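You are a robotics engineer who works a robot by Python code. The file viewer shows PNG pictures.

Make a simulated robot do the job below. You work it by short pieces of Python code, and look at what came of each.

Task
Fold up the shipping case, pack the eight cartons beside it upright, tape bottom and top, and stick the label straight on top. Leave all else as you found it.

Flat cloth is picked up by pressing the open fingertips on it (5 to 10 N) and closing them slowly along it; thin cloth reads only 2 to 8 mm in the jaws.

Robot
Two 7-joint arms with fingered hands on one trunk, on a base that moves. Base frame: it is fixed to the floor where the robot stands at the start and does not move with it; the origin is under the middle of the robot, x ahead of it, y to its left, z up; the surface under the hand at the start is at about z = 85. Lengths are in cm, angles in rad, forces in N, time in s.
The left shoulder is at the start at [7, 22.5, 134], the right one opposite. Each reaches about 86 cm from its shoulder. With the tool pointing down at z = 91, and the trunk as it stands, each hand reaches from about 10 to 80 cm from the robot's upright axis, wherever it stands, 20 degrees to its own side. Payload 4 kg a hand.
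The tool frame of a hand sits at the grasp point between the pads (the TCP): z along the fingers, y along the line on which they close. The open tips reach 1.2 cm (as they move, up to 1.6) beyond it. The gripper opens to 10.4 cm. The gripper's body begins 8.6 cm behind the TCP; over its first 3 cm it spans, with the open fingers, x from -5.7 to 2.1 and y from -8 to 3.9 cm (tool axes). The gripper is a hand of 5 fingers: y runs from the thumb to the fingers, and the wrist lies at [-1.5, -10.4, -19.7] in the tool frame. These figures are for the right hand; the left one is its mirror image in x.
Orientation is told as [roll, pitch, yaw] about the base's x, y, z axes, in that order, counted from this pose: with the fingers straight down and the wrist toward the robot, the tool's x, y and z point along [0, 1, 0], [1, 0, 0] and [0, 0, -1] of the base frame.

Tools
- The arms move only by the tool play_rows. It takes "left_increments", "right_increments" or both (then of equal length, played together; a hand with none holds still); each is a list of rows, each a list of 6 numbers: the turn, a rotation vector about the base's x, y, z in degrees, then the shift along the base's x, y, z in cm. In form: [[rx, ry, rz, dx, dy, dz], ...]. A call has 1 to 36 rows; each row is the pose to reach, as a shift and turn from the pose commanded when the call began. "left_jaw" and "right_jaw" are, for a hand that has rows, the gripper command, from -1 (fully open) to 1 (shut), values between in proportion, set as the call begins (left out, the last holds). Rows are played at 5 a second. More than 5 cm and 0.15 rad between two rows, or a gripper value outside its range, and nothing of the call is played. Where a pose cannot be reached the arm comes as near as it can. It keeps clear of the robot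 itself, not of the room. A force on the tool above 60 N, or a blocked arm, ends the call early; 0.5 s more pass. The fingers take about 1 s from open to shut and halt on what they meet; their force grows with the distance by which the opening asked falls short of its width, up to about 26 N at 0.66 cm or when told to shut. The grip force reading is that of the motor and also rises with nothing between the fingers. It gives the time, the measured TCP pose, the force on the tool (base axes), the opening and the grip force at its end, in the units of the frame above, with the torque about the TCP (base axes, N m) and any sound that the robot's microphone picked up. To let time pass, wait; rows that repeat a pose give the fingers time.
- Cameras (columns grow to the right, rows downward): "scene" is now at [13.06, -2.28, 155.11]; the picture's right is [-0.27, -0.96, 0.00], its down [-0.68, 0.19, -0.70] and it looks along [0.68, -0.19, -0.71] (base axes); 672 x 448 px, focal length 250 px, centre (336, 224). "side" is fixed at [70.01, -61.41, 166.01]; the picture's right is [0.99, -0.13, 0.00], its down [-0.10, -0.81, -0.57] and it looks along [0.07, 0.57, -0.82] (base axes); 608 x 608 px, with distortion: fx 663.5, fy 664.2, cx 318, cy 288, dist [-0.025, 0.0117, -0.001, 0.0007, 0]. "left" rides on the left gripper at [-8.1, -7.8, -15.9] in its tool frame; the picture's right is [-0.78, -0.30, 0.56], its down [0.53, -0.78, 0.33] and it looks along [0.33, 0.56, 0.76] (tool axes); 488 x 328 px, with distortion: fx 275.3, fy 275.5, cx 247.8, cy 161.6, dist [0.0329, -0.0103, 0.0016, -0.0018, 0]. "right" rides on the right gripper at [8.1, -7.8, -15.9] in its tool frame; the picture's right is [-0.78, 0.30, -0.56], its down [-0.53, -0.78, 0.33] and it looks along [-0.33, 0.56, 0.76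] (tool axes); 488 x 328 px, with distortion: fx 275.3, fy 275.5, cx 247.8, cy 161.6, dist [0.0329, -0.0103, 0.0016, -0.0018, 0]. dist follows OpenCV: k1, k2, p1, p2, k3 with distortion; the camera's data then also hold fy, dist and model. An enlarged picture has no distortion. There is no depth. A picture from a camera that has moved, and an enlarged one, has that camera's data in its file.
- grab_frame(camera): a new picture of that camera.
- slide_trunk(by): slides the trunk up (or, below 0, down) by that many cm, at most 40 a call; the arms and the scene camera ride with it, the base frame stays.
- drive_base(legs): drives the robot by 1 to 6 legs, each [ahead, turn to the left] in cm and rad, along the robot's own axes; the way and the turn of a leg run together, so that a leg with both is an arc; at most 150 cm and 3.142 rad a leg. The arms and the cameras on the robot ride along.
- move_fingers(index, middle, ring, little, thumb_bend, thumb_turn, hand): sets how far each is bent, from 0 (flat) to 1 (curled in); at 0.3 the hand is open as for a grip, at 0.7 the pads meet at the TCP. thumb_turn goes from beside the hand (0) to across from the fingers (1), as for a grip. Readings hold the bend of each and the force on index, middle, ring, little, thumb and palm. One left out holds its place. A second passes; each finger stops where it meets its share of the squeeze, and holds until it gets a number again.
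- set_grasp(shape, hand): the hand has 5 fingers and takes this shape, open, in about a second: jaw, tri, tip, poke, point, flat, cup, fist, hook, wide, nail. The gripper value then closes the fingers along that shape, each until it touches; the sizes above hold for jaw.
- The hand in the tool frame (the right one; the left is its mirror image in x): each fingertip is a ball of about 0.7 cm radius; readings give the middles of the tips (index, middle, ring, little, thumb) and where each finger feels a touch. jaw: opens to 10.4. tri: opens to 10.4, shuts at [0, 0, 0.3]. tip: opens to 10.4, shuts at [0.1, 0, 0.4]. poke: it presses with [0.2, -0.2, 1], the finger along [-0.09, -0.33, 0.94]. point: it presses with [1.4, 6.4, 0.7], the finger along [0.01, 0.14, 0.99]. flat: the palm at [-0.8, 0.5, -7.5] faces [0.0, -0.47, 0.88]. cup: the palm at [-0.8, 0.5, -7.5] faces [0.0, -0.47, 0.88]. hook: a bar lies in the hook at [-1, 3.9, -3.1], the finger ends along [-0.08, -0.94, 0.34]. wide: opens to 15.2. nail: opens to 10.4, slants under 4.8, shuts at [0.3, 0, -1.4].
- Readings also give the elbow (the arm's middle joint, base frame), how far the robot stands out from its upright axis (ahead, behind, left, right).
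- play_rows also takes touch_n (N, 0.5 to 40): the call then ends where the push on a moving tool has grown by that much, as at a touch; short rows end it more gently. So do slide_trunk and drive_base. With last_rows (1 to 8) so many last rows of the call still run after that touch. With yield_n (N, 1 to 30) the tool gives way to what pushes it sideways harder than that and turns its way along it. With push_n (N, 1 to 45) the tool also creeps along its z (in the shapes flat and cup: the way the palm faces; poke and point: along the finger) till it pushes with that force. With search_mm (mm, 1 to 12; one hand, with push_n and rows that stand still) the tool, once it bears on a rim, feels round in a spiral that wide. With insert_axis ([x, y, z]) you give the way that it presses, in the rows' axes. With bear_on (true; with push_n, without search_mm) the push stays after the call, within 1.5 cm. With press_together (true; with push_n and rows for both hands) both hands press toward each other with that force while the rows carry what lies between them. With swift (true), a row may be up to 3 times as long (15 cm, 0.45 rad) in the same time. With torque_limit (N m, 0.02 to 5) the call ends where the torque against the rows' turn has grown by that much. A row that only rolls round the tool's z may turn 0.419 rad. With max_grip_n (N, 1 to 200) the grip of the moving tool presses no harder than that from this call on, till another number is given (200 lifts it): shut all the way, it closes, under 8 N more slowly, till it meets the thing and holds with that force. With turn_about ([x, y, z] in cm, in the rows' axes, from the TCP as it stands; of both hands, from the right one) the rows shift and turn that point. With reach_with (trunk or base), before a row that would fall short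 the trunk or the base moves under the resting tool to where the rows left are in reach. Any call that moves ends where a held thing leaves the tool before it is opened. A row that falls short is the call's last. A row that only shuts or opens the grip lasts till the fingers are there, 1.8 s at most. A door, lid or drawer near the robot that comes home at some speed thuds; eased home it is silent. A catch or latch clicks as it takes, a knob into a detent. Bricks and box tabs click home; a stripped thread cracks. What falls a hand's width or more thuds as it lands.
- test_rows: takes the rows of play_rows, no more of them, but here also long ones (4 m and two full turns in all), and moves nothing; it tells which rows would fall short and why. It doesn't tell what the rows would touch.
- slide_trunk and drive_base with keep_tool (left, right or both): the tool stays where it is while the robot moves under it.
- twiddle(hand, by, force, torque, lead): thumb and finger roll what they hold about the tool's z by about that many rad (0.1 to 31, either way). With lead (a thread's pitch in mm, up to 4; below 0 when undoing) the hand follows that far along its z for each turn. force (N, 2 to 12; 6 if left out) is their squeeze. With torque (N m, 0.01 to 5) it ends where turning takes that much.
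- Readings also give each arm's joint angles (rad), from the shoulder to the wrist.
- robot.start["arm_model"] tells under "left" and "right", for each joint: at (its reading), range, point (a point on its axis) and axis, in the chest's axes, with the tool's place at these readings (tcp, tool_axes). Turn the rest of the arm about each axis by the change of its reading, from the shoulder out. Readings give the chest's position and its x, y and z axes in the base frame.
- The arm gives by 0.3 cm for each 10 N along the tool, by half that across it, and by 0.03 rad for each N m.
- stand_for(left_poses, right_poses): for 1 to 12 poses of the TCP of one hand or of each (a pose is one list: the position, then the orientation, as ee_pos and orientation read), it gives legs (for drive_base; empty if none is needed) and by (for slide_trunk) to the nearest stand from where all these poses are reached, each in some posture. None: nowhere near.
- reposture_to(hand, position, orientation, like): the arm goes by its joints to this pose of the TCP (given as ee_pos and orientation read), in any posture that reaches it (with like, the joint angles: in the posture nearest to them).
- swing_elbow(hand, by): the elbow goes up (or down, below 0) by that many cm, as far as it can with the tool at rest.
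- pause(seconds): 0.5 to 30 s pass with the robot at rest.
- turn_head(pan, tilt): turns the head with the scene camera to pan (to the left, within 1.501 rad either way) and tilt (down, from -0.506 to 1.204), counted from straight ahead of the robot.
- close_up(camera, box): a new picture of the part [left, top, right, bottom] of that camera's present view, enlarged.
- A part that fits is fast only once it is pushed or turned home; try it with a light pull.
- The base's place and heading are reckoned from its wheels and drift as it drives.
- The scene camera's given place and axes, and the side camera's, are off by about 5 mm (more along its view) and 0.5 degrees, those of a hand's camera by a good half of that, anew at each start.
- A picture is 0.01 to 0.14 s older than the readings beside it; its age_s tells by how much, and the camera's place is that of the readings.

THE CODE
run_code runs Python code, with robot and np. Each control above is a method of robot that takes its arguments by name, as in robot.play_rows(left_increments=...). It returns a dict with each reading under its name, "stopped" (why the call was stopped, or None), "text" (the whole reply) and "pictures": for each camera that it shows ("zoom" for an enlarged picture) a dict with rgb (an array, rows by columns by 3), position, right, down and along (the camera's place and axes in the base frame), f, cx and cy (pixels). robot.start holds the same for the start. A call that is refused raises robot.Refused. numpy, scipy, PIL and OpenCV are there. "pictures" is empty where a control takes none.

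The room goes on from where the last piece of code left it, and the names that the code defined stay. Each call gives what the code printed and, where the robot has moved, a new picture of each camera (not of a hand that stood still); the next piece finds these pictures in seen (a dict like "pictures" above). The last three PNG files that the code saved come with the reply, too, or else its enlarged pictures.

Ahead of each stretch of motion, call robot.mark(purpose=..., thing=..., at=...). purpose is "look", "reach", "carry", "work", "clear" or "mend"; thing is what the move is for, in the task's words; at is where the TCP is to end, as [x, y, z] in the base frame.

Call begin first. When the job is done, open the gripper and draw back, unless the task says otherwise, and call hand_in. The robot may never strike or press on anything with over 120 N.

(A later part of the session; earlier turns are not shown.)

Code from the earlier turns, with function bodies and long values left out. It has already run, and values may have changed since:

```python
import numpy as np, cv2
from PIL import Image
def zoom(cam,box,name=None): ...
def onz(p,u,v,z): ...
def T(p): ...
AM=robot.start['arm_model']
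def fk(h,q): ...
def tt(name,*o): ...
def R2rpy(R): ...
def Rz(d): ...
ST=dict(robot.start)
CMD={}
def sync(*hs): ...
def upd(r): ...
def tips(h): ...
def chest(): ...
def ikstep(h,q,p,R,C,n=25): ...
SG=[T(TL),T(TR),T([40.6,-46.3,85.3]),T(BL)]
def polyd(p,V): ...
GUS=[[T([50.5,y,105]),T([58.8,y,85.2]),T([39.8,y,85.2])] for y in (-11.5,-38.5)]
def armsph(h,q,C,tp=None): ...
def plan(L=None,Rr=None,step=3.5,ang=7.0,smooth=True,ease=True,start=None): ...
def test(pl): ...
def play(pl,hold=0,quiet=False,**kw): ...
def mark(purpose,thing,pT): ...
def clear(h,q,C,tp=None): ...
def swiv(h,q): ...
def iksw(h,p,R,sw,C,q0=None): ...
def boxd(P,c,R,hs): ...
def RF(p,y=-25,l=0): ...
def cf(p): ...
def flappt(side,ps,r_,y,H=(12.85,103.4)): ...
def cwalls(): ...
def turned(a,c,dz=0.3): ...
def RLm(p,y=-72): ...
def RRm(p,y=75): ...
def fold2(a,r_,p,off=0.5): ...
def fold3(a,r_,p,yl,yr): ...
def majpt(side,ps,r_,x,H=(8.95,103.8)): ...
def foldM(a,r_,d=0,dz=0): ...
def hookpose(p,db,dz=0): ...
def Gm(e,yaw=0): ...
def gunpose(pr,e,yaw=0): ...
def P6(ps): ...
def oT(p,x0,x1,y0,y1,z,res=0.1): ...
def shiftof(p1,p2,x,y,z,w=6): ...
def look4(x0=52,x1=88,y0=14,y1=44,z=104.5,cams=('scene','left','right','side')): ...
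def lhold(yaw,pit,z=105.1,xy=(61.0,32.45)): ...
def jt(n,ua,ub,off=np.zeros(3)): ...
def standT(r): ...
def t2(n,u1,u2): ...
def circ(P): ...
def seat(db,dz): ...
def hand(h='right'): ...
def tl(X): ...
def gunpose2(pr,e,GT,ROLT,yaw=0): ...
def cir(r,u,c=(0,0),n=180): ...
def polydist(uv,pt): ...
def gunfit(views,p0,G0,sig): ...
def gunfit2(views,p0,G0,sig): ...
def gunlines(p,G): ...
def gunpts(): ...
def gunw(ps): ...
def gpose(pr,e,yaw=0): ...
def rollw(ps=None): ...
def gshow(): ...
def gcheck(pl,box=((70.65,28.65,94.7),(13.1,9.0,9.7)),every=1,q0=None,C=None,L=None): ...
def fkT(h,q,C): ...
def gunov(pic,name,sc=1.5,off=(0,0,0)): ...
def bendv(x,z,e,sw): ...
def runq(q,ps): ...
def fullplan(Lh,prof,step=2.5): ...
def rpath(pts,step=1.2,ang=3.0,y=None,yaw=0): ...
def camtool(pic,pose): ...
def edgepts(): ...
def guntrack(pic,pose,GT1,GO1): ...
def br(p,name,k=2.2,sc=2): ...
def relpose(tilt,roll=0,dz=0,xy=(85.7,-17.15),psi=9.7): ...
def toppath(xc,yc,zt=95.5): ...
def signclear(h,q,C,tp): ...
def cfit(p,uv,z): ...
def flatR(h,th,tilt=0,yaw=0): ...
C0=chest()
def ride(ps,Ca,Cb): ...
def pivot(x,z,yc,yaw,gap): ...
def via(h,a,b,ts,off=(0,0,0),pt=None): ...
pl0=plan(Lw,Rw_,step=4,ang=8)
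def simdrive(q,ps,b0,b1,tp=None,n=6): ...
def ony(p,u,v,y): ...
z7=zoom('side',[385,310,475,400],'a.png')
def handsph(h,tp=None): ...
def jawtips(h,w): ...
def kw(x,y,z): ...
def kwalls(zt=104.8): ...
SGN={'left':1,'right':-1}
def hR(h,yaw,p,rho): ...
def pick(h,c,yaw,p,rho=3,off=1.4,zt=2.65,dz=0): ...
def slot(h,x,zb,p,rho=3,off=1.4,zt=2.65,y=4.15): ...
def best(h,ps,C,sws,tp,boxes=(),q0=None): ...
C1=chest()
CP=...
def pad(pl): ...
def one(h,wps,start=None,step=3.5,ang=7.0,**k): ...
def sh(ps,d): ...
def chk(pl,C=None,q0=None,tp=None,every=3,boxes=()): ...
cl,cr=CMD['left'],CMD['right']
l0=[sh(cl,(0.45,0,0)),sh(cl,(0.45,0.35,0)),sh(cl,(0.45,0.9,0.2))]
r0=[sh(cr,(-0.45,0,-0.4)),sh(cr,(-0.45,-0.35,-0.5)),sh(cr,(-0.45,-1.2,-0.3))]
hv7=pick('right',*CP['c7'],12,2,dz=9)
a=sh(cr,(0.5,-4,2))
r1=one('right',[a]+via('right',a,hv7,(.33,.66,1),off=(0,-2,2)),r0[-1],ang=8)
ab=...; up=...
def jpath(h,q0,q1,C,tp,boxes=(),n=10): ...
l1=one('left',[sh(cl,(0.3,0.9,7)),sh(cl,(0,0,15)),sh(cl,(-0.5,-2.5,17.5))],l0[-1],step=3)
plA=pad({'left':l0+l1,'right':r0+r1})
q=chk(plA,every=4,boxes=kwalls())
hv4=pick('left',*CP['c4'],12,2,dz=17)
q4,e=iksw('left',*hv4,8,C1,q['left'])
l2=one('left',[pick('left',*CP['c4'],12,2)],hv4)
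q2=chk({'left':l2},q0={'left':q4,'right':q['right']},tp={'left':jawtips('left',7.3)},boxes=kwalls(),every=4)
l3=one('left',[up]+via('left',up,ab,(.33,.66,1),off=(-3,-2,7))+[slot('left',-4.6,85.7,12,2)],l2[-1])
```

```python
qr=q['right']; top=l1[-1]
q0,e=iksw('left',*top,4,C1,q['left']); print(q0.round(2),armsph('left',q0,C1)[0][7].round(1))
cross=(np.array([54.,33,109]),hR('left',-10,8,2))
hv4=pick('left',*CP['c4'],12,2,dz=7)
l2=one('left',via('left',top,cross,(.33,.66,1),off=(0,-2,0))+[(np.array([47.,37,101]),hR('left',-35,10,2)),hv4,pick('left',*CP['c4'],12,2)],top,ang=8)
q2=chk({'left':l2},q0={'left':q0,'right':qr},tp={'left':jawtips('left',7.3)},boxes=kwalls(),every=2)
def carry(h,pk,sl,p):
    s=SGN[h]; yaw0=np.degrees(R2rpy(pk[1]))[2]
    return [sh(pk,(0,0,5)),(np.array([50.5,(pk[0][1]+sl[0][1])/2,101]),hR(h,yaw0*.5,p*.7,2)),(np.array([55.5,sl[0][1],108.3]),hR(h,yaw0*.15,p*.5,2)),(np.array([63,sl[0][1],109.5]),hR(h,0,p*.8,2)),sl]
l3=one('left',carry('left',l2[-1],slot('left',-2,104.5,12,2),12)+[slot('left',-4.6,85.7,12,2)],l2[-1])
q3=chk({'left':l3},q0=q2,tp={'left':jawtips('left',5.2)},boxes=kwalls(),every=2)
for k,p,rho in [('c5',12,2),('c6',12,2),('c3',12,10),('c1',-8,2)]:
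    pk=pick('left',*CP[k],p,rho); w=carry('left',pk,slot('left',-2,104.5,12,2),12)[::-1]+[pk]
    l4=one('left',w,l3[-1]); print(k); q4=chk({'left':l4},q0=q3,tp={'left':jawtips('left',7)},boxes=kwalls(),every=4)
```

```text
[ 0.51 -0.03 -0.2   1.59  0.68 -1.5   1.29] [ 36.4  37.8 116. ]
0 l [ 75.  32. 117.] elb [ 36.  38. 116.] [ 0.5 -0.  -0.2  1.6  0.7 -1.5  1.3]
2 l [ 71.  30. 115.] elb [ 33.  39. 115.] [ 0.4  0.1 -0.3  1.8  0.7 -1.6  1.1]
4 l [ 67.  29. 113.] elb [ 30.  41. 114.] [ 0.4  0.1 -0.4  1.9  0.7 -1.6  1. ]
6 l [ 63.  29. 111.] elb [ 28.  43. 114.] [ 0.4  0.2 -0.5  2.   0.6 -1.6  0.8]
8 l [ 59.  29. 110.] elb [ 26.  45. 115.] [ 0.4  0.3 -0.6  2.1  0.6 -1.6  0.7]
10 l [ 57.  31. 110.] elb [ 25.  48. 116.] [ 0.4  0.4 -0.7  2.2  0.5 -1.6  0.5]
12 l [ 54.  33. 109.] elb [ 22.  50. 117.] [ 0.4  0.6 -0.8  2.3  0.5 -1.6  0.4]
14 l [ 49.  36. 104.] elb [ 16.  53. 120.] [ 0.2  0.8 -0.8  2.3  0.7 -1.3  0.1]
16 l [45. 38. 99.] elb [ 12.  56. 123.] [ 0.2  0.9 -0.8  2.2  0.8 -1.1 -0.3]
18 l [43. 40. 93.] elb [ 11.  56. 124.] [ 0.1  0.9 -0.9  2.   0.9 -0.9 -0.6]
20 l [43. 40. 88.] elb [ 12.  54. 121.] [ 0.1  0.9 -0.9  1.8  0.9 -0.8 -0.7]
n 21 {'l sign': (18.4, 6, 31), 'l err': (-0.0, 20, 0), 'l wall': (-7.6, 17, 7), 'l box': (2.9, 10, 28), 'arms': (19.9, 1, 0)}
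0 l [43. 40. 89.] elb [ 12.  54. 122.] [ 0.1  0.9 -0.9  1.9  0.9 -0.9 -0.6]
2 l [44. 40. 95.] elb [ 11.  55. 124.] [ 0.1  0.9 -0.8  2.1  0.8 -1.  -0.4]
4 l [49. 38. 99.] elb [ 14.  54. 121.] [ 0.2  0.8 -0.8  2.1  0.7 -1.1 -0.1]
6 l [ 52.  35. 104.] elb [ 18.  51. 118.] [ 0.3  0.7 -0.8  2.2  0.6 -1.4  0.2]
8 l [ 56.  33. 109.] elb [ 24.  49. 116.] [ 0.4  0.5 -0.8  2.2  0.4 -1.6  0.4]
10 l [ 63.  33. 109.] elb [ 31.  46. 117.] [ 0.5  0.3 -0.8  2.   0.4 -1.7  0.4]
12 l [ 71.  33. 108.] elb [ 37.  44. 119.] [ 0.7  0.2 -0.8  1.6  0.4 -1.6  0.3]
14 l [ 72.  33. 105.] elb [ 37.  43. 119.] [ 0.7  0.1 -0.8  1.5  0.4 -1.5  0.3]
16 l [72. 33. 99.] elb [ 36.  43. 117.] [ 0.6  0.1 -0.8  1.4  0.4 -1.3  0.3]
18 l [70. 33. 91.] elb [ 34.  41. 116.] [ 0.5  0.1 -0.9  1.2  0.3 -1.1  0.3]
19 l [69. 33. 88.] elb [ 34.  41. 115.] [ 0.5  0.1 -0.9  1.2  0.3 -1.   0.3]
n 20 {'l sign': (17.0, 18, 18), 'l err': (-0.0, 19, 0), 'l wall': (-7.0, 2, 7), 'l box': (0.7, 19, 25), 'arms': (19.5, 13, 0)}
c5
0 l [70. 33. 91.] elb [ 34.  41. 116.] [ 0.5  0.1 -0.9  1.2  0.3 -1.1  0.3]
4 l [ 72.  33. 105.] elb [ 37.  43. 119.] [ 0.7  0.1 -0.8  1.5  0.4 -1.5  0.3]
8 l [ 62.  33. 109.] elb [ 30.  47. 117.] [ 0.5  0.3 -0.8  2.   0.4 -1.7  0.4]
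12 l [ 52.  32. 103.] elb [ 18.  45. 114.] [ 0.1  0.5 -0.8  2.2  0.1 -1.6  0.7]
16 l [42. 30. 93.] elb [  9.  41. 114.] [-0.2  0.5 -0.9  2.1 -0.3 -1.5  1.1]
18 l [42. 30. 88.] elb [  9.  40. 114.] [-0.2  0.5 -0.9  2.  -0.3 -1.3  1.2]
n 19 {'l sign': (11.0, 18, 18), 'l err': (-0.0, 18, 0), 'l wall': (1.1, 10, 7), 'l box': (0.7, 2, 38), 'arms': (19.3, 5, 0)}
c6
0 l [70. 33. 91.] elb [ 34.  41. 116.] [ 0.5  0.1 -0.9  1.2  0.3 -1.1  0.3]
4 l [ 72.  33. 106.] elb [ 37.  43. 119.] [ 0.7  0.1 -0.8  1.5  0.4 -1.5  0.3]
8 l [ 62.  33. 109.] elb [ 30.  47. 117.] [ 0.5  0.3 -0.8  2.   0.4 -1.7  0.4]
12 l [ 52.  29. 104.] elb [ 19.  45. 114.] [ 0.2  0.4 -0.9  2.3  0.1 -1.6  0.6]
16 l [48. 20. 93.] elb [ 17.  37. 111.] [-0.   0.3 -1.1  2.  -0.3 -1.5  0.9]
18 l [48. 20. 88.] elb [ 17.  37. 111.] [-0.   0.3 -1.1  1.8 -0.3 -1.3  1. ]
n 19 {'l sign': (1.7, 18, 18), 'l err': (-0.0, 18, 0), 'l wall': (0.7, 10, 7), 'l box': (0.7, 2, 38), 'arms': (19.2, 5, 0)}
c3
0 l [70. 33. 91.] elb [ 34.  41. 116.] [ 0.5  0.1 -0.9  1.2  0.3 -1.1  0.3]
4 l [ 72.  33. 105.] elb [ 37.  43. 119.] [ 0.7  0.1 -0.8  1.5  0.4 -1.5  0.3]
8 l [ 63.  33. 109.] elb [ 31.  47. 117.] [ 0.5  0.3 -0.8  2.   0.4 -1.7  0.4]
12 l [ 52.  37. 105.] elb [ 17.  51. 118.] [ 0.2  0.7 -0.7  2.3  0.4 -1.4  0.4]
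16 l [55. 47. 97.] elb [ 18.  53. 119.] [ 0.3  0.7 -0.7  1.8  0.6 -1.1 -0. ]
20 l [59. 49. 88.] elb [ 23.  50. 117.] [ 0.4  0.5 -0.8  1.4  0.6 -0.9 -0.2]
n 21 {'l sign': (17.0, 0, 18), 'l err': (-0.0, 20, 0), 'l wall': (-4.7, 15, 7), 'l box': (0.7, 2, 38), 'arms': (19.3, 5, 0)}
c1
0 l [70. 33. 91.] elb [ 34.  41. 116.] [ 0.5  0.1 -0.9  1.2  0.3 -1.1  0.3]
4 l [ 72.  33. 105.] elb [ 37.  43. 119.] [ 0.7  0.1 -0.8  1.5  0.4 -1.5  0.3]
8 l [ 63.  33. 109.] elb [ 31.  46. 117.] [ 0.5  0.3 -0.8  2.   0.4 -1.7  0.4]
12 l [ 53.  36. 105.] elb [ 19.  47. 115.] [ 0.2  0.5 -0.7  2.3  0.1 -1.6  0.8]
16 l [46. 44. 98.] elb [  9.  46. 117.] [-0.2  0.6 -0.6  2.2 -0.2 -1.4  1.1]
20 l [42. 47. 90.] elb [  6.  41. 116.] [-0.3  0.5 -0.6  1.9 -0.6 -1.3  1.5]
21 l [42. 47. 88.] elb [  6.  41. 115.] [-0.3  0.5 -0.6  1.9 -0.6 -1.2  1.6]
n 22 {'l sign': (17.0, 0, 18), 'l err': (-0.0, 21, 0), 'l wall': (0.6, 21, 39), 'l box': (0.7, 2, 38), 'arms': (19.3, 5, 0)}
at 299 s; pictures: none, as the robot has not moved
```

```python
top=(np.array([77.,32,111]),hR('left',-5,8,2))
a=sh(cl,(0,0.3,13.5))
l1=one('left',[sh(cl,(0.3,0.9,7)),a]+via('left',a,top,(.33,.66,1),off=(2,-1,2.5)),l0[-1],step=3,ang=8)
plA=pad({'left':l0+l1,'right':r0+r1}); q=chk(plA,every=2,boxes=kwalls()); print(swiv('left',q['left']))
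chk({'left':l1[1:]},q0=chk({'left':l0+l1[:1]},every=0),every=0,boxes=kwalls())
qr=q['right']
for sw in (15,3):
    q0,e=iksw('left',*top,sw,C1,q['left']); print(q0.round(2),armsph('left',q0,C1)[0][7].round(1))
    l2=one('left',[(np.array([66.,32.5,109.5]),hR('left',-7,8,2)),cross,(np.array([47.,37,101]),hR('left',-35,10,2)),hv4,pick('left',*CP['c4'],12,2)],top,ang=8)
    q2=chk({'left':l2},q0={'left':q0,'right':qr},tp={'left':jawtips('left',7.3)},boxes=kwalls(),every=3)
```

```text
0 l [ 78.  35. 100.] elb [ 34.  43. 116.] [ 0.5  0.2 -0.5  1.1  1.  -0.9  1. ] || r [81. 12. 95.] elb [ 68. -15. 126.] [ 0.8  0.6 -1.2  1.1  1.5 -1.1 -0.7]
2 l [ 78.  36. 100.] elb [ 34.  44. 117.] [ 0.5  0.2 -0.5  1.1  1.1 -0.9  1. ] || r [81. 11. 95.] elb [ 68. -16. 126.] [ 0.8  0.7 -1.2  1.1  1.5 -1.1 -0.8]
4 l [ 78.  36. 104.] elb [ 33.  45. 117.] [ 0.5  0.2 -0.5  1.2  1.  -1.   1.1] || r [82.  8. 97.] elb [ 68. -19. 127.] [ 0.8  0.8 -1.1  1.2  1.6 -1.1 -0.7]
6 l [ 77.  36. 111.] elb [ 33.  46. 118.] [ 0.6  0.3 -0.5  1.4  1.  -1.1  1.3] || r [84.  8. 98.] elb [ 68. -20. 128.] [ 0.8  0.8 -1.1  1.3  1.5 -1.  -0.4]
8 l [ 77.  35. 113.] elb [ 34.  47. 119.] [ 0.6  0.3 -0.5  1.5  1.  -1.2  1.3] || r [86.  7. 98.] elb [ 68. -21. 129.] [ 0.8  0.8 -1.2  1.3  1.3 -1.  -0.1]
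10 l [ 77.  32. 113.] elb [ 37.  47. 120.] [ 0.7  0.2 -0.7  1.4  0.9 -1.3  1.2] || r [89.  6. 98.] elb [ 68. -21. 129.] [ 0.8  0.8 -1.2  1.3  1.2 -0.9  0.3]
12 l [ 77.  31. 113.] elb [ 39.  47. 122.] [ 0.8  0.2 -0.7  1.4  0.9 -1.3  1. ] || r [91.  5. 98.] elb [ 68. -21. 129.] [ 0.8  0.8 -1.2  1.3  1.  -1.   0.6]
14 l [ 77.  31. 113.] elb [ 40.  47. 124.] [ 0.9  0.2 -0.8  1.4  0.8 -1.3  0.9] || r [92.  4. 97.] elb [ 68. -20. 128.] [ 0.8  0.8 -1.2  1.3  0.8 -1.   0.9]
16 l [ 77.  31. 112.] elb [ 41.  47. 125.] [ 0.9  0.2 -0.9  1.4  0.8 -1.3  0.7] || r [93.  3. 97.] elb [ 68. -20. 128.] [ 0.8  0.8 -1.2  1.3  0.7 -1.1  1.1]
18 l [ 77.  31. 112.] elb [ 42.  48. 126.] [ 1.   0.2 -1.   1.4  0.7 -1.3  0.6] || r [93.  3. 97.] elb [ 68. -20. 128.] [ 0.8  0.8 -1.2  1.3  0.7 -1.1  1.1]
20 l [ 77.  32. 111.] elb [ 42.  48. 127.] [ 1.   0.2 -1.1  1.4  0.7 -1.3  0.5] || r [93.  3. 97.] elb [ 68. -20. 128.] [ 0.8  0.8 -1.2  1.3  0.7 -1.1  1.1]
n 21 {'l sign': (23.5, 20, 31), 'l err': (-0.0, 20, 0), 'l wall': (0.6, 20, 7), 'l box': (-1.2, 0, 26), 'r sign': (10.3, 1, 7), 'r err': (-0.0, 20, 0), 'r box': (-0.2, 0, 28), 'arms': (14.3, 20, 0)}
55.184939247866055
n 4 {'l sign': (32.1, 0, 11), 'l err': (-0.0, 3, 0), 'l wall': (1.7, 3, 17), 'arms': (18.3, 0, 0)}
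n 17 {'l sign': (23.5, 16, 31), 'l err': (-0.0, 16, 0), 'l wall': (0.6, 16, 7), 'l box': (0.6, 2, 28), 'arms': (11.7, 16, 0)}
[ 0.68 -0.11 -0.54  1.42  0.23 -1.55  0.03] [ 41.3  36.9 119.4]
0 l [ 75.  32. 111.] elb [ 40.  37. 118.] [ 0.6 -0.1 -0.5  1.5  0.2 -1.6  0. ]
3 l [ 66.  33. 109.] elb [ 32.  39. 114.] [ 0.4  0.1 -0.5  1.9  0.3 -1.7  0. ]
6 l [ 55.  33. 109.] elb [ 23.  40. 112.] [ 0.2  0.2 -0.5  2.2  0.3 -1.7  0. ]
9 l [ 49.  36. 104.] elb [ 14.  44. 114.] [-0.   0.5 -0.4  2.3  0.6 -1.5 -0.3]
12 l [43. 40. 96.] elb [  8.  48. 118.] [-0.2  0.7 -0.4  2.1  0.8 -1.2 -0.8]
15 l [43. 40. 88.] elb [  9.  46. 116.] [-0.1  0.6 -0.5  1.8  0.8 -1.1 -0.9]
n 16 {'l sign': (19.4, 4, 18), 'l err': (-0.0, 15, 0), 'l wall': (0.7, 12, 7), 'l box': (2.8, 6, 28), 'arms': (15.9, 0, 0)}
[ 0.62 -0.23 -0.39  1.42  0.08 -1.57 -0.11] [ 41.4  32.9 118.8]
0 l [ 75.  32. 111.] elb [ 40.  33. 118.] [ 0.6 -0.2 -0.4  1.5  0.1 -1.6 -0.1]
3 l [ 66.  33. 109.] elb [ 32.  33. 113.] [ 0.3 -0.1 -0.4  1.9  0.1 -1.7 -0.2]
6 l [ 55.  33. 109.] elb [ 23.  33. 111.] [ 0.1  0.  -0.4  2.2  0.2 -1.8 -0.2]
9 l [ 49.  36. 104.] elb [ 15.  37. 112.] [-0.1  0.3 -0.3  2.3  0.5 -1.6 -0.5]
12 l [43. 40. 96.] elb [  8.  41. 115.] [-0.2  0.5 -0.2  2.1  0.7 -1.4 -0.9]
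15 l [43. 40. 88.] elb [  9.  40. 114.] [-0.2  0.4 -0.3  1.8  0.7 -1.2 -1.1]
n 16 {'l sign': (19.4, 4, 18), 'l err': (-0.0, 15, 0), 'l wall': (5.0, 13, 17), 'l box': (2.8, 6, 28), 'arms': (15.9, 0, 0)}
at 299 s; pictures: none, as the robot has not moved
```

```python
top=(np.array([81.,27.5,111.5]),hR('left',-5,8,2))
a=sh(cl,(1.5,0.2,13.5))
l1=one('left',[sh(cl,(0.8,0.9,7)),a]+via('left',a,top,(.33,.66,1),off=(1.5,-1.5,2)),l0[-1],step=3,ang=8)
plA=pad({'left':l0+l1,'right':r0+r1}); q=chk(plA,every=4,boxes=kwalls())
chk({'left':l1[1:]},q0=chk({'left':l0+l1[:1]},every=0),every=0,boxes=kwalls())
test(plA)
```

```text
0 l [ 78.  35. 100.] elb [ 34.  43. 116.] [ 0.5  0.2 -0.5  1.1  1.  -0.9  1. ] || r [81. 12. 95.] elb [ 68. -15. 126.] [ 0.8  0.6 -1.2  1.1  1.5 -1.1 -0.7]
4 l [ 78.  36. 104.] elb [ 33.  45. 117.] [ 0.6  0.2 -0.5  1.2  1.  -1.   1.1] || r [82.  8. 97.] elb [ 68. -19. 127.] [ 0.8  0.8 -1.1  1.2  1.6 -1.1 -0.7]
8 l [ 79.  34. 113.] elb [ 36.  46. 120.] [ 0.7  0.2 -0.6  1.4  1.  -1.2  1.3] || r [86.  7. 98.] elb [ 68. -21. 129.] [ 0.8  0.8 -1.2  1.3  1.3 -1.  -0.1]
12 l [ 79.  29. 113.] elb [ 40.  46. 123.] [ 0.8  0.1 -0.8  1.4  0.8 -1.3  1. ] || r [91.  5. 98.] elb [ 68. -21. 129.] [ 0.8  0.8 -1.2  1.3  1.  -1.   0.6]
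16 l [ 80.  27. 112.] elb [ 44.  44. 126.] [ 1.   0.1 -1.   1.3  0.8 -1.3  0.7] || r [93.  3. 97.] elb [ 68. -20. 128.] [ 0.8  0.8 -1.2  1.3  0.7 -1.1  1.1]
20 l [ 81.  28. 111.] elb [ 46.  43. 129.] [ 1.1  0.  -1.1  1.2  0.7 -1.3  0.5] || r [93.  3. 97.] elb [ 68. -20. 128.] [ 0.8  0.8 -1.2  1.3  0.7 -1.1  1.1]
n 21 {'l sign': (25.2, 20, 31), 'l err': (-0.0, 20, 0), 'l wall': (1.7, 5, 17), 'l box': (-1.2, 0, 26), 'r sign': (10.3, 1, 7), 'r err': (-0.0, 20, 0), 'r box': (-0.2, 0, 28), 'arms': (9.6, 20, 0)}
n 4 {'l sign': (32.1, 0, 11), 'l err': (-0.0, 3, 0), 'l wall': (1.7, 3, 17), 'arms': (18.3, 0, 0)}
n 17 {'l sign': (25.2, 16, 31), 'l err': (-0.0, 16, 0), 'l wall': (1.7, 1, 17), 'l box': (0.5, 2, 28), 'arms': (7.1, 16, 0)}
TEST: every row is in reach
at 299 s; pictures: scene, side
```

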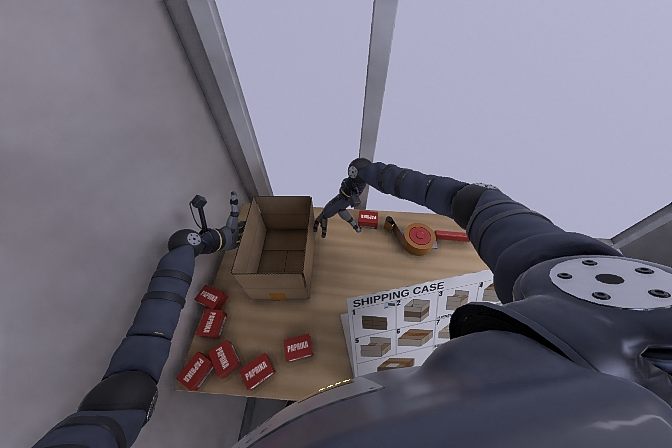

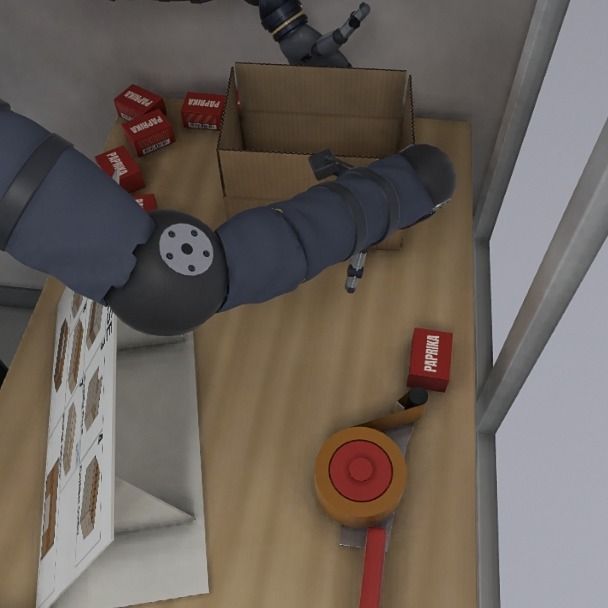

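```python
hv7=sh(pick('right',*CP['c7'],12,2,dz=9),(-3.5,0,0))
a=sh(cr,(0.5,-4,2)); r1=one('right',[a]+via('right',a,hv7,(.33,.66,1),off=(0,-2,2)),r0[-1],ang=8)
plA=pad({'left':l0+l1,'right':r0+r1}); q=chk(plA,every=0,boxes=kwalls()); chk({'right':r1[1:]},q0=chk({'right':r0+r1[:1]},every=0),every=0,boxes=kwalls())
mark('clear','shipping case',top[0])
r=play(plA)
mark('reach','carton',pick('right',*CP['c7'],12,2)[0])
r=upd(robot.set_grasp(shape='jaw',hand='right'))
print('swivel',swiv('left',ST['left_joint angles']))
for sw in (20,10,3,-5):
    qq,e=iksw('left',*top,sw,chest()); print(sw,armsph('left',qq,chest())[0][7].round(1),qq.round(2))
```

```text
n 21 {'l sign': (25.2, 20, 31), 'l err': (-0.0, 20, 0), 'l wall': (1.7, 5, 17), 'l box': (-1.2, 0, 26), 'r sign': (10.3, 1, 7), 'r err': (-0.0, 20, 0), 'r box': (-0.2, 0, 28), 'arms': (8.0, 20, 0)}
n 4 {'r sign': (10.3, 1, 7), 'r err': (-0.0, 3, 0), 'arms': (18.3, 0, 0)}
n 13 {'r sign': (10.6, 12, 7), 'r err': (-0.0, 12, 0), 'r box': (4.1, 0, 28), 'arms': (22.7, 0, 0)}
["left joints allow a turn about the tool's z of: [1.047, -1.047]", "right joints allow a turn about the tool's z of: [1.571, -1.92]", 'stops so far: 1']
left p [ 81.13  27.56 111.57] rpy [ 2.  8. -5.] F [ 0.7 -0.6 -1.5] Tq [0.03 0.04 0.01] w 16.8 ff [0.0, 0.0, 0.1, 0.1, 0.1, 0.1] elb [ 46.  43. 128.] q [ 1.07  0.01 -1.13  1.2   0.69 -1.3   0.45]
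right p [89.54  3.17 96.73] rpy [-2. 12. -4.] F [0.7 0.1 0.7] Tq [0.01 0.01 0.02] w 10.13 ff [0.1, 0.0, 0.0, 0.0, 0.0, 0.1] elb [ 67. -22. 127.] q [ 0.76  0.84 -1.13  1.43  0.64 -1.16  1.23]
swivel 54.2227728936045
20 [ 44.8  35.6 122.5] [ 0.81 -0.19 -0.65  1.22  0.26 -1.46  0.14]
10 [ 44.6  32.8 121.8] [ 0.75 -0.27 -0.52  1.22  0.13 -1.48  0.04]
3 [ 44.5  30.8 121.6] [ 0.72 -0.33 -0.43  1.22  0.04 -1.49 -0.03]
-5 [ 44.4  29.1 121.5] [ 0.7  -0.38 -0.35  1.22 -0.04 -1.49 -0.09]
at 305 s; pictures: scene, right, left, side
```

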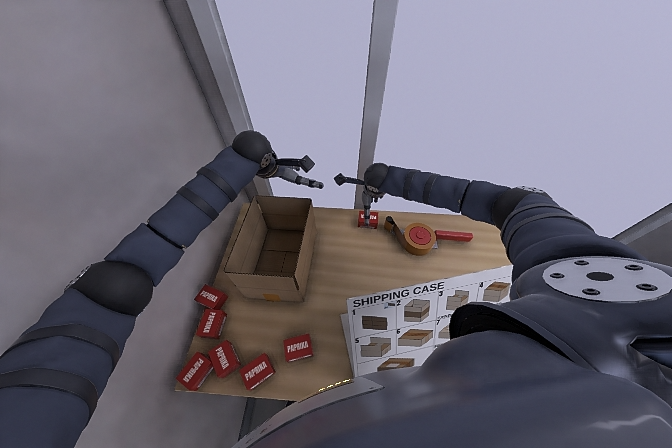

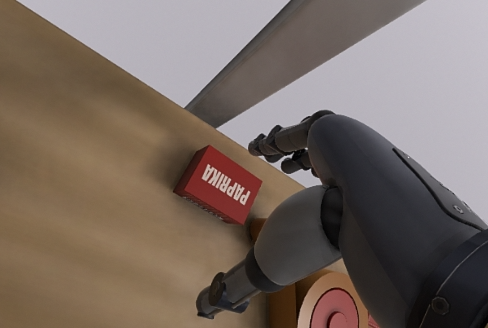

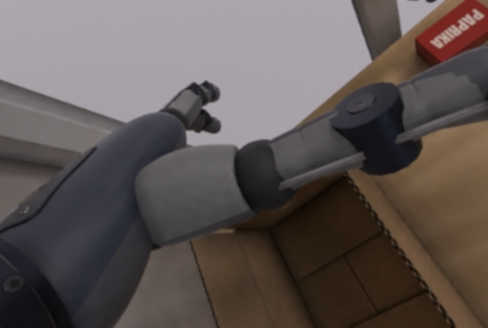

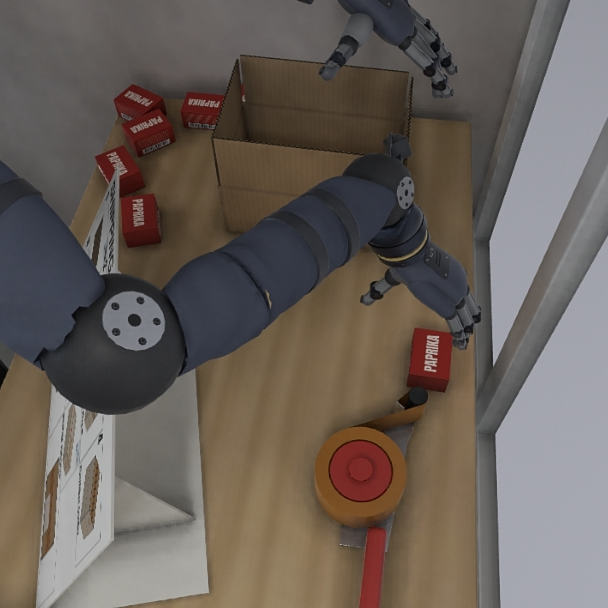

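```python
zc=zoom('scene',[200,180,340,315],'a.png'); zc2=zoom('side',[190,35,430,275],'b.png'); print(ST['time'])
```

```text
305.0
at 307 s; pictures: a.png, b.png
```

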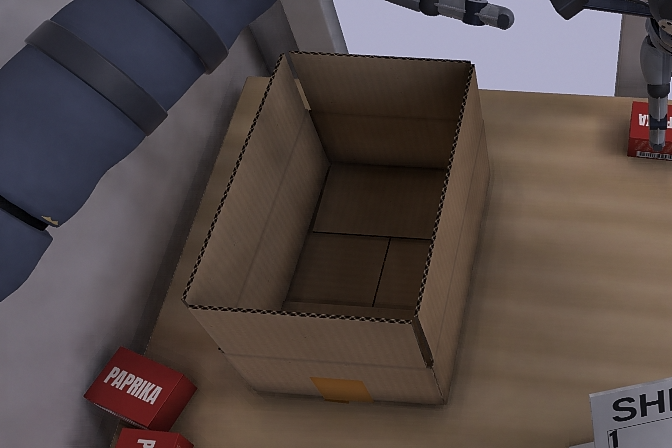

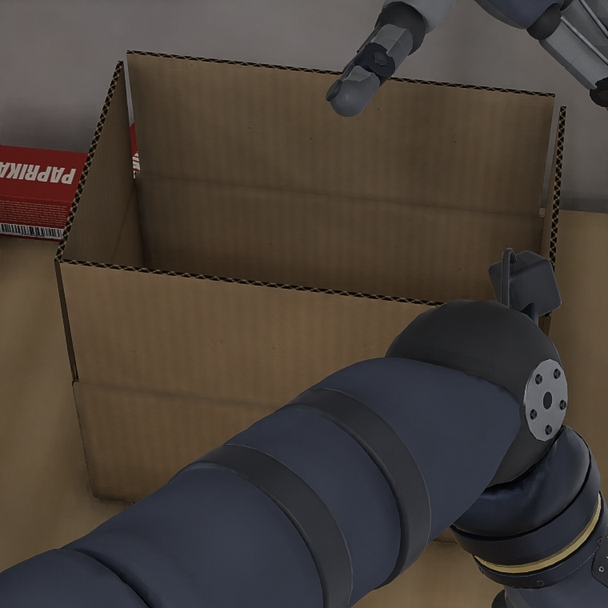

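```python
tt('left flap near',(zc,184,301),(zc2,127,52)); tt('left flap far',(zc,281,55),(zc2,555,95))
tt('near flap left',(zc,188,306),(zc2,121,62)); tt('near flap right',(zc,412,322),(zc2,57,256))
tt('right flap near',(zc,417,316),(zc2,62,262)); tt('far flap left',(zc,287,52),(zc2,564,106))
tt('crease NR',(zc,432,366),(zc2,76,381)); tt('foot NR',(zc,445,402),(zc2,94,496))
zcb=zoom('scene',[200,180,340,315]); zc2b=zoom('side',[190,35,430,275])
d1=np.abs(zcb['rgb'].astype(int)-zc['rgb']).sum(2); d2=np.abs(zc2b['rgb'].astype(int)-zc2['rgb']).sum(2)
print(d1.mean(),(d1>60).sum(),d2.mean(),(d2>60).sum())
Image.fromarray(np.clip(d2*2,0,255).astype(np.uint8)).save('a.png')
z3=zoom('scene',[225,280,315,315],'b.png')
```

```text
left flap near [ 61.34  40.45 104.95] [0.05, 0.05]
left flap far [ 86.56  39.52 104.85] [0.05, 0.05]
near flap left [ 61.05  40.14 104.54] [0.14, 0.14]
near flap right [ 60.83  22.83 104.88] [0.02, 0.02]
right flap near [ 61.24  22.46 104.92] [0.11, 0.11]
far flap left [ 87.18  39.15 104.51] [0.13, 0.13]
crease NR [60.83 22.4  95.86] [0.03, 0.03]
foot NR [60.92 22.28 85.96] [0.22, 0.22]
3.848430192389456 35 2.44958935682133 1
at 309 s; pictures: a.png, b.png
```

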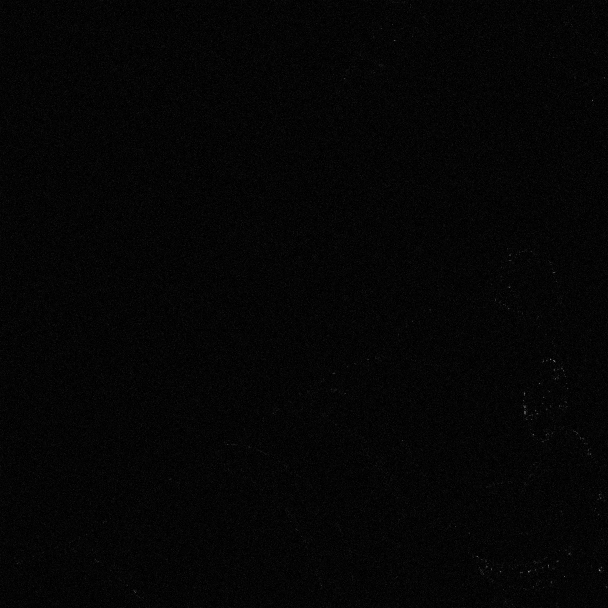

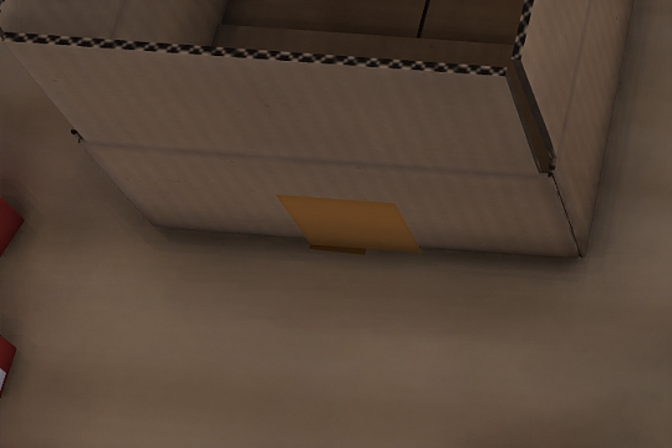

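```python
KC=np.array([74.05,31.0]); KY=-2.0
zr=zoom('right',[150,90,300,240],'a.png')
print(zr['rgb'].shape)
```

```text
(327, 488, 3)
at 311 s; pictures: a.png
```

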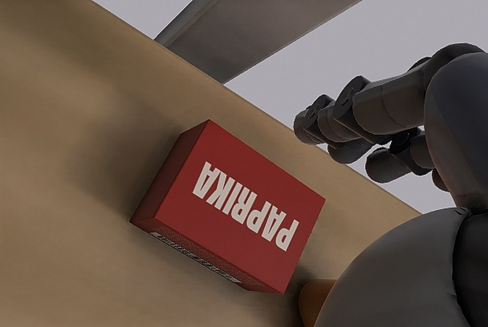

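```python
print('c7',cfit(zr,[(210,119),(326,199),(284,293),(153,217)],89.0))
tt('c7 corner',(zr,210,119),(z7,457,156)); tt('c7 corner',(zr,153,217),(z7,201,119))
print('table edge',T(onz(zr,152,39,85)),T(onz(zr,421,214,85)),'post at z85',T(onz(zr,223,83,85)))
mark('reach','carton',pick('left',*CP['c4'],12,2)[0])
r=upd(robot.swing_elbow(hand='left',by=-6.6)); print(r['stopped']); sync(); print('swivel',swiv('left',ST['left_joint angles']),T(ST['left_elbow']),chest()[0])
l2=one('left',[(np.array([68.,31,110]),hR('left',-7,8,2)),cross,(np.array([47.,37,101]),hR('left',-35,10,2)),hv4],ang=8)
q2=chk({'left':l2+one('left',[pick('left',*CP['c4'],12,2)],hv4)},tp={'left':jawtips('left',7.3)},boxes=kwalls(),every=3)
```

```text
c7 (array([92.88,  2.26]), np.float64(7.01), np.float64(5.04), np.float64(87.0), np.float64(86.4))
c7 corner [95.54  5.57 88.97] [0.05, 0.05]
c7 corner [90.46  5.9  88.88] [0.09, 0.09]
table edge [99.26  9.   85.  ] [ 99.2  -10.32  85.  ] post at z85 [99.35  4.73 85.  ]
None
swivel 17.445516985525543 [ 44.86  35.02 122.65] [ 24.09   7.52 143.67]
0 l [ 80.  28. 111.] elb [ 44.  35. 121.] [ 0.8 -0.2 -0.6  1.3  0.2 -1.5  0.1]
3 l [ 70.  31. 110.] elb [ 36.  38. 116.] [ 0.5  0.  -0.6  1.7  0.3 -1.6  0.1]
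6 l [ 59.  32. 110.] elb [ 27.  41. 113.] [ 0.3  0.2 -0.6  2.1  0.3 -1.7  0.1]
9 l [ 51.  34. 107.] elb [ 18.  44. 114.] [ 0.1  0.4 -0.5  2.3  0.5 -1.6 -0.1]
12 l [45. 38. 99.] elb [ 10.  48. 117.] [-0.1  0.7 -0.5  2.2  0.8 -1.3 -0.5]
15 l [43. 40. 93.] elb [  9.  49. 119.] [-0.1  0.7 -0.5  2.   0.8 -1.2 -0.8]
18 l [43. 40. 88.] elb [  9.  47. 117.] [-0.1  0.7 -0.5  1.8  0.8 -1.  -0.9]
n 19 {'l sign': (19.1, 5, 18), 'l err': (-0.0, 18, 0), 'l wall': (-0.9, 14, 7), 'l box': (2.8, 7, 28), 'arms': (10.5, 0, 0)}
at 313 s; pictures: scene, side
```

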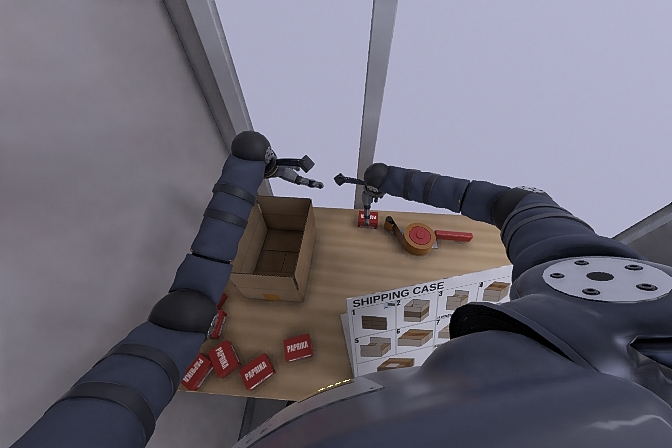

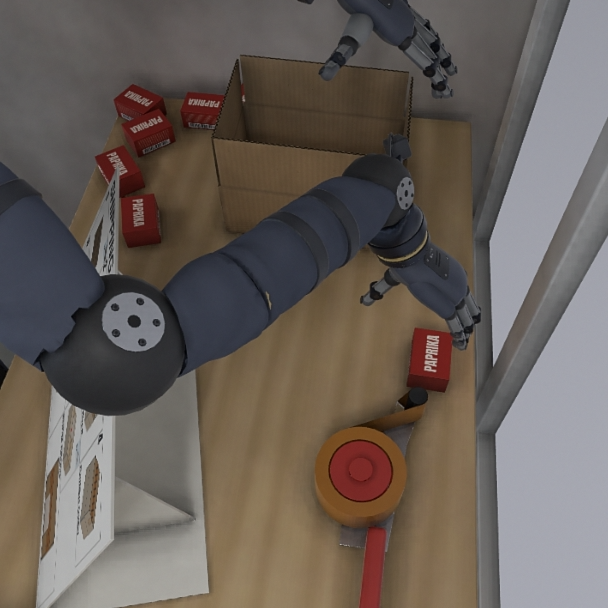

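```python
CP['c7']=((92.88,2.2),-3.3); C1=chest()
mid=(np.array([50.5,34,106.5]),hR('left',-15,8,2))
l2=one('left',[(np.array([68.,31,110.5]),hR('left',-6,8,2)),(np.array([56.,32.5,109]),hR('left',-9,8,2)),mid],ang=8,step=3.5)
pk7=pick('right',*CP['c7'],12,2)
r2=one('right',[sh(pk7,(-0.8,0,5.5)),sh(pk7,(0,0,2.5)),pk7],step=1.3)
pl=pad({'left':l2,'right':r2}); q=chk(pl,tp={'left':jawtips('left',7.4),'right':jawtips('right',7.4)},boxes=kwalls(),every=3)
q4,e=iksw('left',*hv4,8,C1,q['left']); jpath('left',q['left'],q4,C1,jawtips('left',7.4),kwalls(),n=5)
test(pl)
mark('reach','carton',hv4[0])
r=play(pl,left_jaw=-0.42,right_jaw=-0.42)
print('swivel',swiv('left',ST['left_joint angles'])); hand('left'); print(tips('right'))
```

```text
0 l [ 80.  28. 111.] elb [ 44.  35. 121.] [ 0.8 -0.2 -0.6  1.3  0.2 -1.5  0.1] || r [90.  3. 96.] elb [ 67. -21. 127.] [ 0.8  0.8 -1.1  1.4  0.6 -1.1  1.2]
3 l [ 70.  31. 111.] elb [ 37.  38. 116.] [ 0.5 -0.  -0.6  1.7  0.3 -1.7  0.1] || r [92.  4. 93.] elb [ 67. -19. 126.] [ 0.8  0.7 -1.1  1.2  0.6 -1.   1.1]
6 l [ 61.  32. 110.] elb [ 29.  40. 113.] [ 0.3  0.2 -0.6  2.1  0.3 -1.7  0.1] || r [93.  4. 90.] elb [ 67. -16. 124.] [ 0.8  0.6 -1.2  1.   0.6 -0.9  1.1]
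9 l [ 52.  34. 107.] elb [ 18.  43. 113.] [ 0.1  0.4 -0.5  2.3  0.4 -1.6  0. ] || r [93.  4. 88.] elb [ 66. -15. 124.] [ 0.8  0.6 -1.2  0.9  0.6 -0.9  1.1]
10 l [ 50.  34. 106.] elb [ 17.  43. 113.] [ 0.   0.4 -0.5  2.3  0.4 -1.6 -0. ] || r [93.  4. 88.] elb [ 66. -15. 124.] [ 0.8  0.6 -1.2  0.9  0.6 -0.9  1.1]
n 11 {'l sign': (19.1, 6, 18), 'l err': (-0.0, 10, 0), 'l wall': (5.3, 10, 7), 'l box': (2.7, 8, 28), 'r sign': (7.8, 10, 7), 'r err': (-0.0, 10, 0), 'r box': (6.4, 8, 18), 'arms': (10.4, 0, 0)}
  0.0 [ 50.  34. 107.] sign 21.4(32) wall 5.3(7) elb [ 17.  43. 113.] box 4.6(37)
  0.2 [ 50.  36. 105.] sign 22.5(32) wall 7.8(7) elb [ 16.  41. 112.] box 4.1(37)
  0.4 [ 49.  37. 103.] sign 23.8(32) wall 9.8(17) elb [ 15.  38. 112.] box 4.6(39)
  0.6 [ 48.  39. 100.] sign 24.9(32) wall 8.0(17) elb [ 14.  35. 111.] box 5.8(38)
  0.8 [45. 40. 98.] sign 25.8(32) wall 6.3(17) elb [ 13.  33. 111.] box 7.9(38)
  1.0 [43. 40. 95.] sign 26.4(32) wall 5.0(17) elb [ 13.  30. 111.] box 10.7(38)
TEST: every row is in reach
STOPPED: stopped in row 8 (left hand): the arm was blocked; the commanded pose is now the measured one
["left joints allow a turn about the tool's z of: [3.665, -0.873]", "right joints allow a turn about the tool's z of: [1.047, -1.222]", 'the left forearm leant on something, up to 21 N', 'stops so far: 2', 'stopped in row 8 (left hand): the arm was blocked; the commanded pose is now the measured one']
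left p [ 62.02  31.51 110.  ] rpy [ 2.  8. -7.] F [0.2 0.4 0.1] Tq [ 0.   -0.01  0.01] w 7.28 ff [0.0, 0.0, 0.1, 0.0, 0.1, 0.0] elb [ 31.  48. 118.] q [ 0.56  0.37 -0.85  2.04  0.48 -1.6   0.41]
right p [93.16  3.62 90.28] rpy [-2. 12. -4.] F [-0.6  0.5  0.3] Tq [-0.04 -0.02  0.01] w 7.14 ff [0.0, 0.0, 0.1, 0.0, 0.0, 0.0] elb [ 67. -17. 125.] q [ 0.76  0.66 -1.14  1.05  0.63 -0.96  1.11]
swivel 39.94154974359312
tips [[-0.64, 4.34, 0.47], [1.06, 4.44, 0.4], [2.8, 4.4, -0.05], [4.24, 4.67, -1.45], [0.03, -4.47, 0.35]]
bend [0.42, 0.42, 0.42, 0.42, 0.43, 0.99] ff [0.0, 0.0, 0.1, 0.0, 0.1, 0.0] grip 0.1
[]
[[97.36  3.96 88.91]
 [97.37  2.27 89.04]
 [97.34  0.5  89.42]
 [97.66 -0.89 90.86]
 [88.75  3.89 90.95]]
at 317 s; pictures: scene, right, left, side
```

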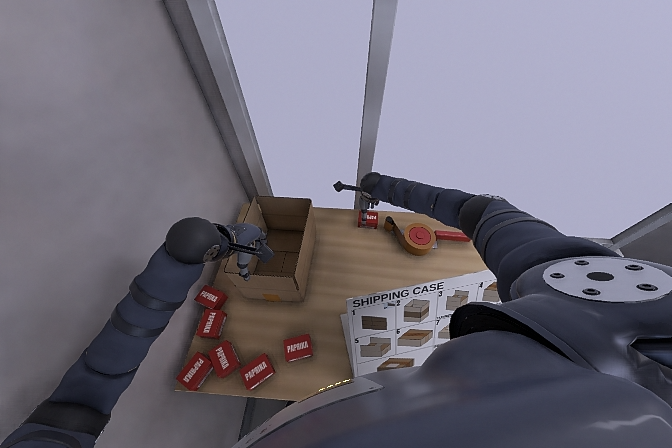

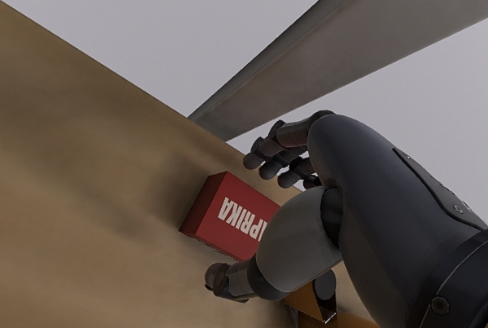

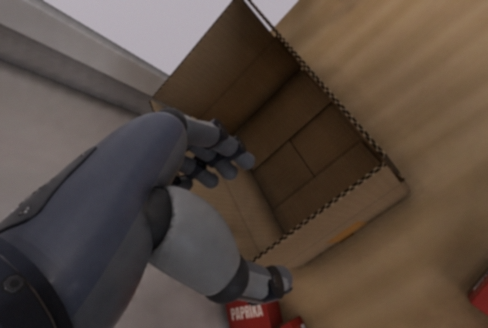

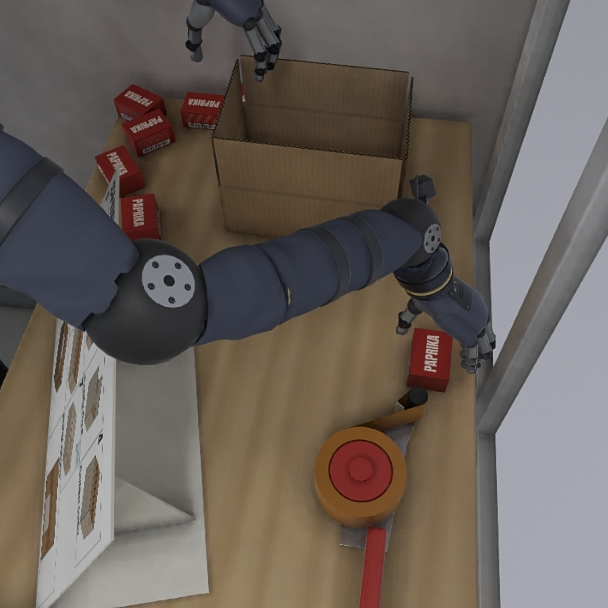

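```python
def ikstep2(h,q,p,R,C,mg=0.4,k=0.5,it=4):
    q,e1,e2=ikstep(h,q,p,R,C); rg=np.array(AM[h]['range'])
    if k>0:
        for _ in range(it):
            g=np.maximum(0,rg[:,0]+mg-q)-np.maximum(0,q-rg[:,1]+mg); g[3]=0
            if not g.any(): break
            pp,RR,P,Ax=fk(h,q); J=np.r_[np.cross(Ax,pp-P).T/30,Ax.T]; nv=np.linalg.svd(J)[2][-1]
            d=nv*(nv@g)*k; m=np.abs(d).max()
            if m<2e-3: break
            q,e1,e2=ikstep(h,q+d*min(1,0.1/m),p,R,C)
    return q,e1,e2
qs,_=iksw('left',*top,17.4,C1,np.array([0.8,-0.2,-0.6,1.3,0.2,-1.5,0.1]))
qA=np.array([0.52,0.18,-0.52,1.12,1.03,-0.93,1.05]); qB=np.array([0.894,0.11,-0.82,1.019,1.236,-1.318,-1.08]); qBr=np.array([0.354,1.203,-1.227,0.787,2.487,-0.403,-0.915])
print('actual C',ST['left_joint angles'],'B [1.07 0.01 -1.13 1.2 0.69 -1.3 0.45]  A [0.54 0.25 -0.51 1.62 1.03 -1.32 1.32] Ar [0.77 1.25 -1.09 1.86 1.63 -1.08 -0.36]')
for mg,k in [(0.4,0),(0.4,0.5),(0.4,2),(0.5,0.5),(0.5,2),(0.6,0.3),(0.6,1)]:
    q=qs; o=[]
    for ps in l2[:8]: q=ikstep2('left',q,*ps,C1,mg,k)[0]; o.append((round(swiv('left',q)),round(q[5],2)))
    qq=qA
    for ps in plA['left']: qq=ikstep2('left',qq,*ps,C1,mg,k)[0]
    q3=qB
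    for ps in pl0['left']: q3=ikstep2('left',q3,*ps,C0,mg,k)[0]
    q5=qBr
    for ps in pl0['right']: q5=ikstep2('right',q5,*ps,C0,mg,k)[0]
    print(mg,k,[a for a,b in o],o[5][1],qq.round(2),q3.round(2),q5.round(2))
```

```text
actual C [0.56, 0.37, -0.855, 2.037, 0.485, -1.599, 0.412] B [1.07 0.01 -1.13 1.2 0.69 -1.3 0.45]  A [0.54 0.25 -0.51 1.62 1.03 -1.32 1.32] Ar [0.77 1.25 -1.09 1.86 1.63 -1.08 -0.36]
0.4 0 [17, 17, 17, 18, 18, 19, 19, 20] -1.71 [ 1.07  0.02 -1.14  1.21  0.7  -1.29  0.46] [ 0.52  0.19 -0.45  1.63  0.98 -1.38  1.29] [ 0.81  1.26 -1.14  1.86  1.64 -1.06 -0.36]
0.4 0.5 [22, 24, 24, 25, 26, 28, 30, 32] -1.67 [ 1.07  0.02 -1.14  1.21  0.7  -1.29  0.46] [ 0.52  0.19 -0.45  1.63  0.98 -1.38  1.29] [ 0.81  1.26 -1.14  1.86  1.64 -1.06 -0.36]
0.4 2 [32, 32, 32, 33, 33, 36, 38, 39] -1.62 [ 1.07  0.02 -1.14  1.21  0.7  -1.29  0.46] [ 0.52  0.19 -0.45  1.63  0.98 -1.38  1.29] [ 0.81  1.26 -1.14  1.86  1.64 -1.06 -0.36]
0.5 0.5 [25, 29, 31, 33, 36, 38, 41, 44] -1.6 [ 1.1   0.03 -1.19  1.21  0.74 -1.27  0.48] [ 0.52  0.19 -0.45  1.63  0.98 -1.38  1.29] [ 0.76  1.25 -1.08  1.86  1.63 -1.08 -0.36]
0.5 2 [39, 42, 43, 44, 47, 49, 52, 53] -1.52 [ 1.16  0.05 -1.29  1.21  0.82 -1.22  0.54] [ 0.52  0.19 -0.45  1.63  0.98 -1.38  1.29] [ 0.71  1.24 -1.01  1.86  1.61 -1.1  -0.35]
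0.6 0.3 [24, 29, 33, 36, 39, 42, 45, 48] -1.58 [ 1.15  0.05 -1.27  1.21  0.8  -1.23  0.53] [ 0.54  0.24 -0.5   1.63  1.02 -1.34  1.32] [ 0.73  1.24 -1.04  1.86  1.62 -1.09 -0.35]
0.6 1 [36, 45, 48, 52, 55, 58, 61, 62] -1.44 [ 1.24  0.07 -1.42  1.21  0.91 -1.16  0.59] [ 0.59  0.32 -0.61  1.63  1.09 -1.25  1.37] [ 0.65  1.23 -0.94  1.86  1.6  -1.13 -0.35]
at 317 s; pictures: none, as the robot has not moved
```

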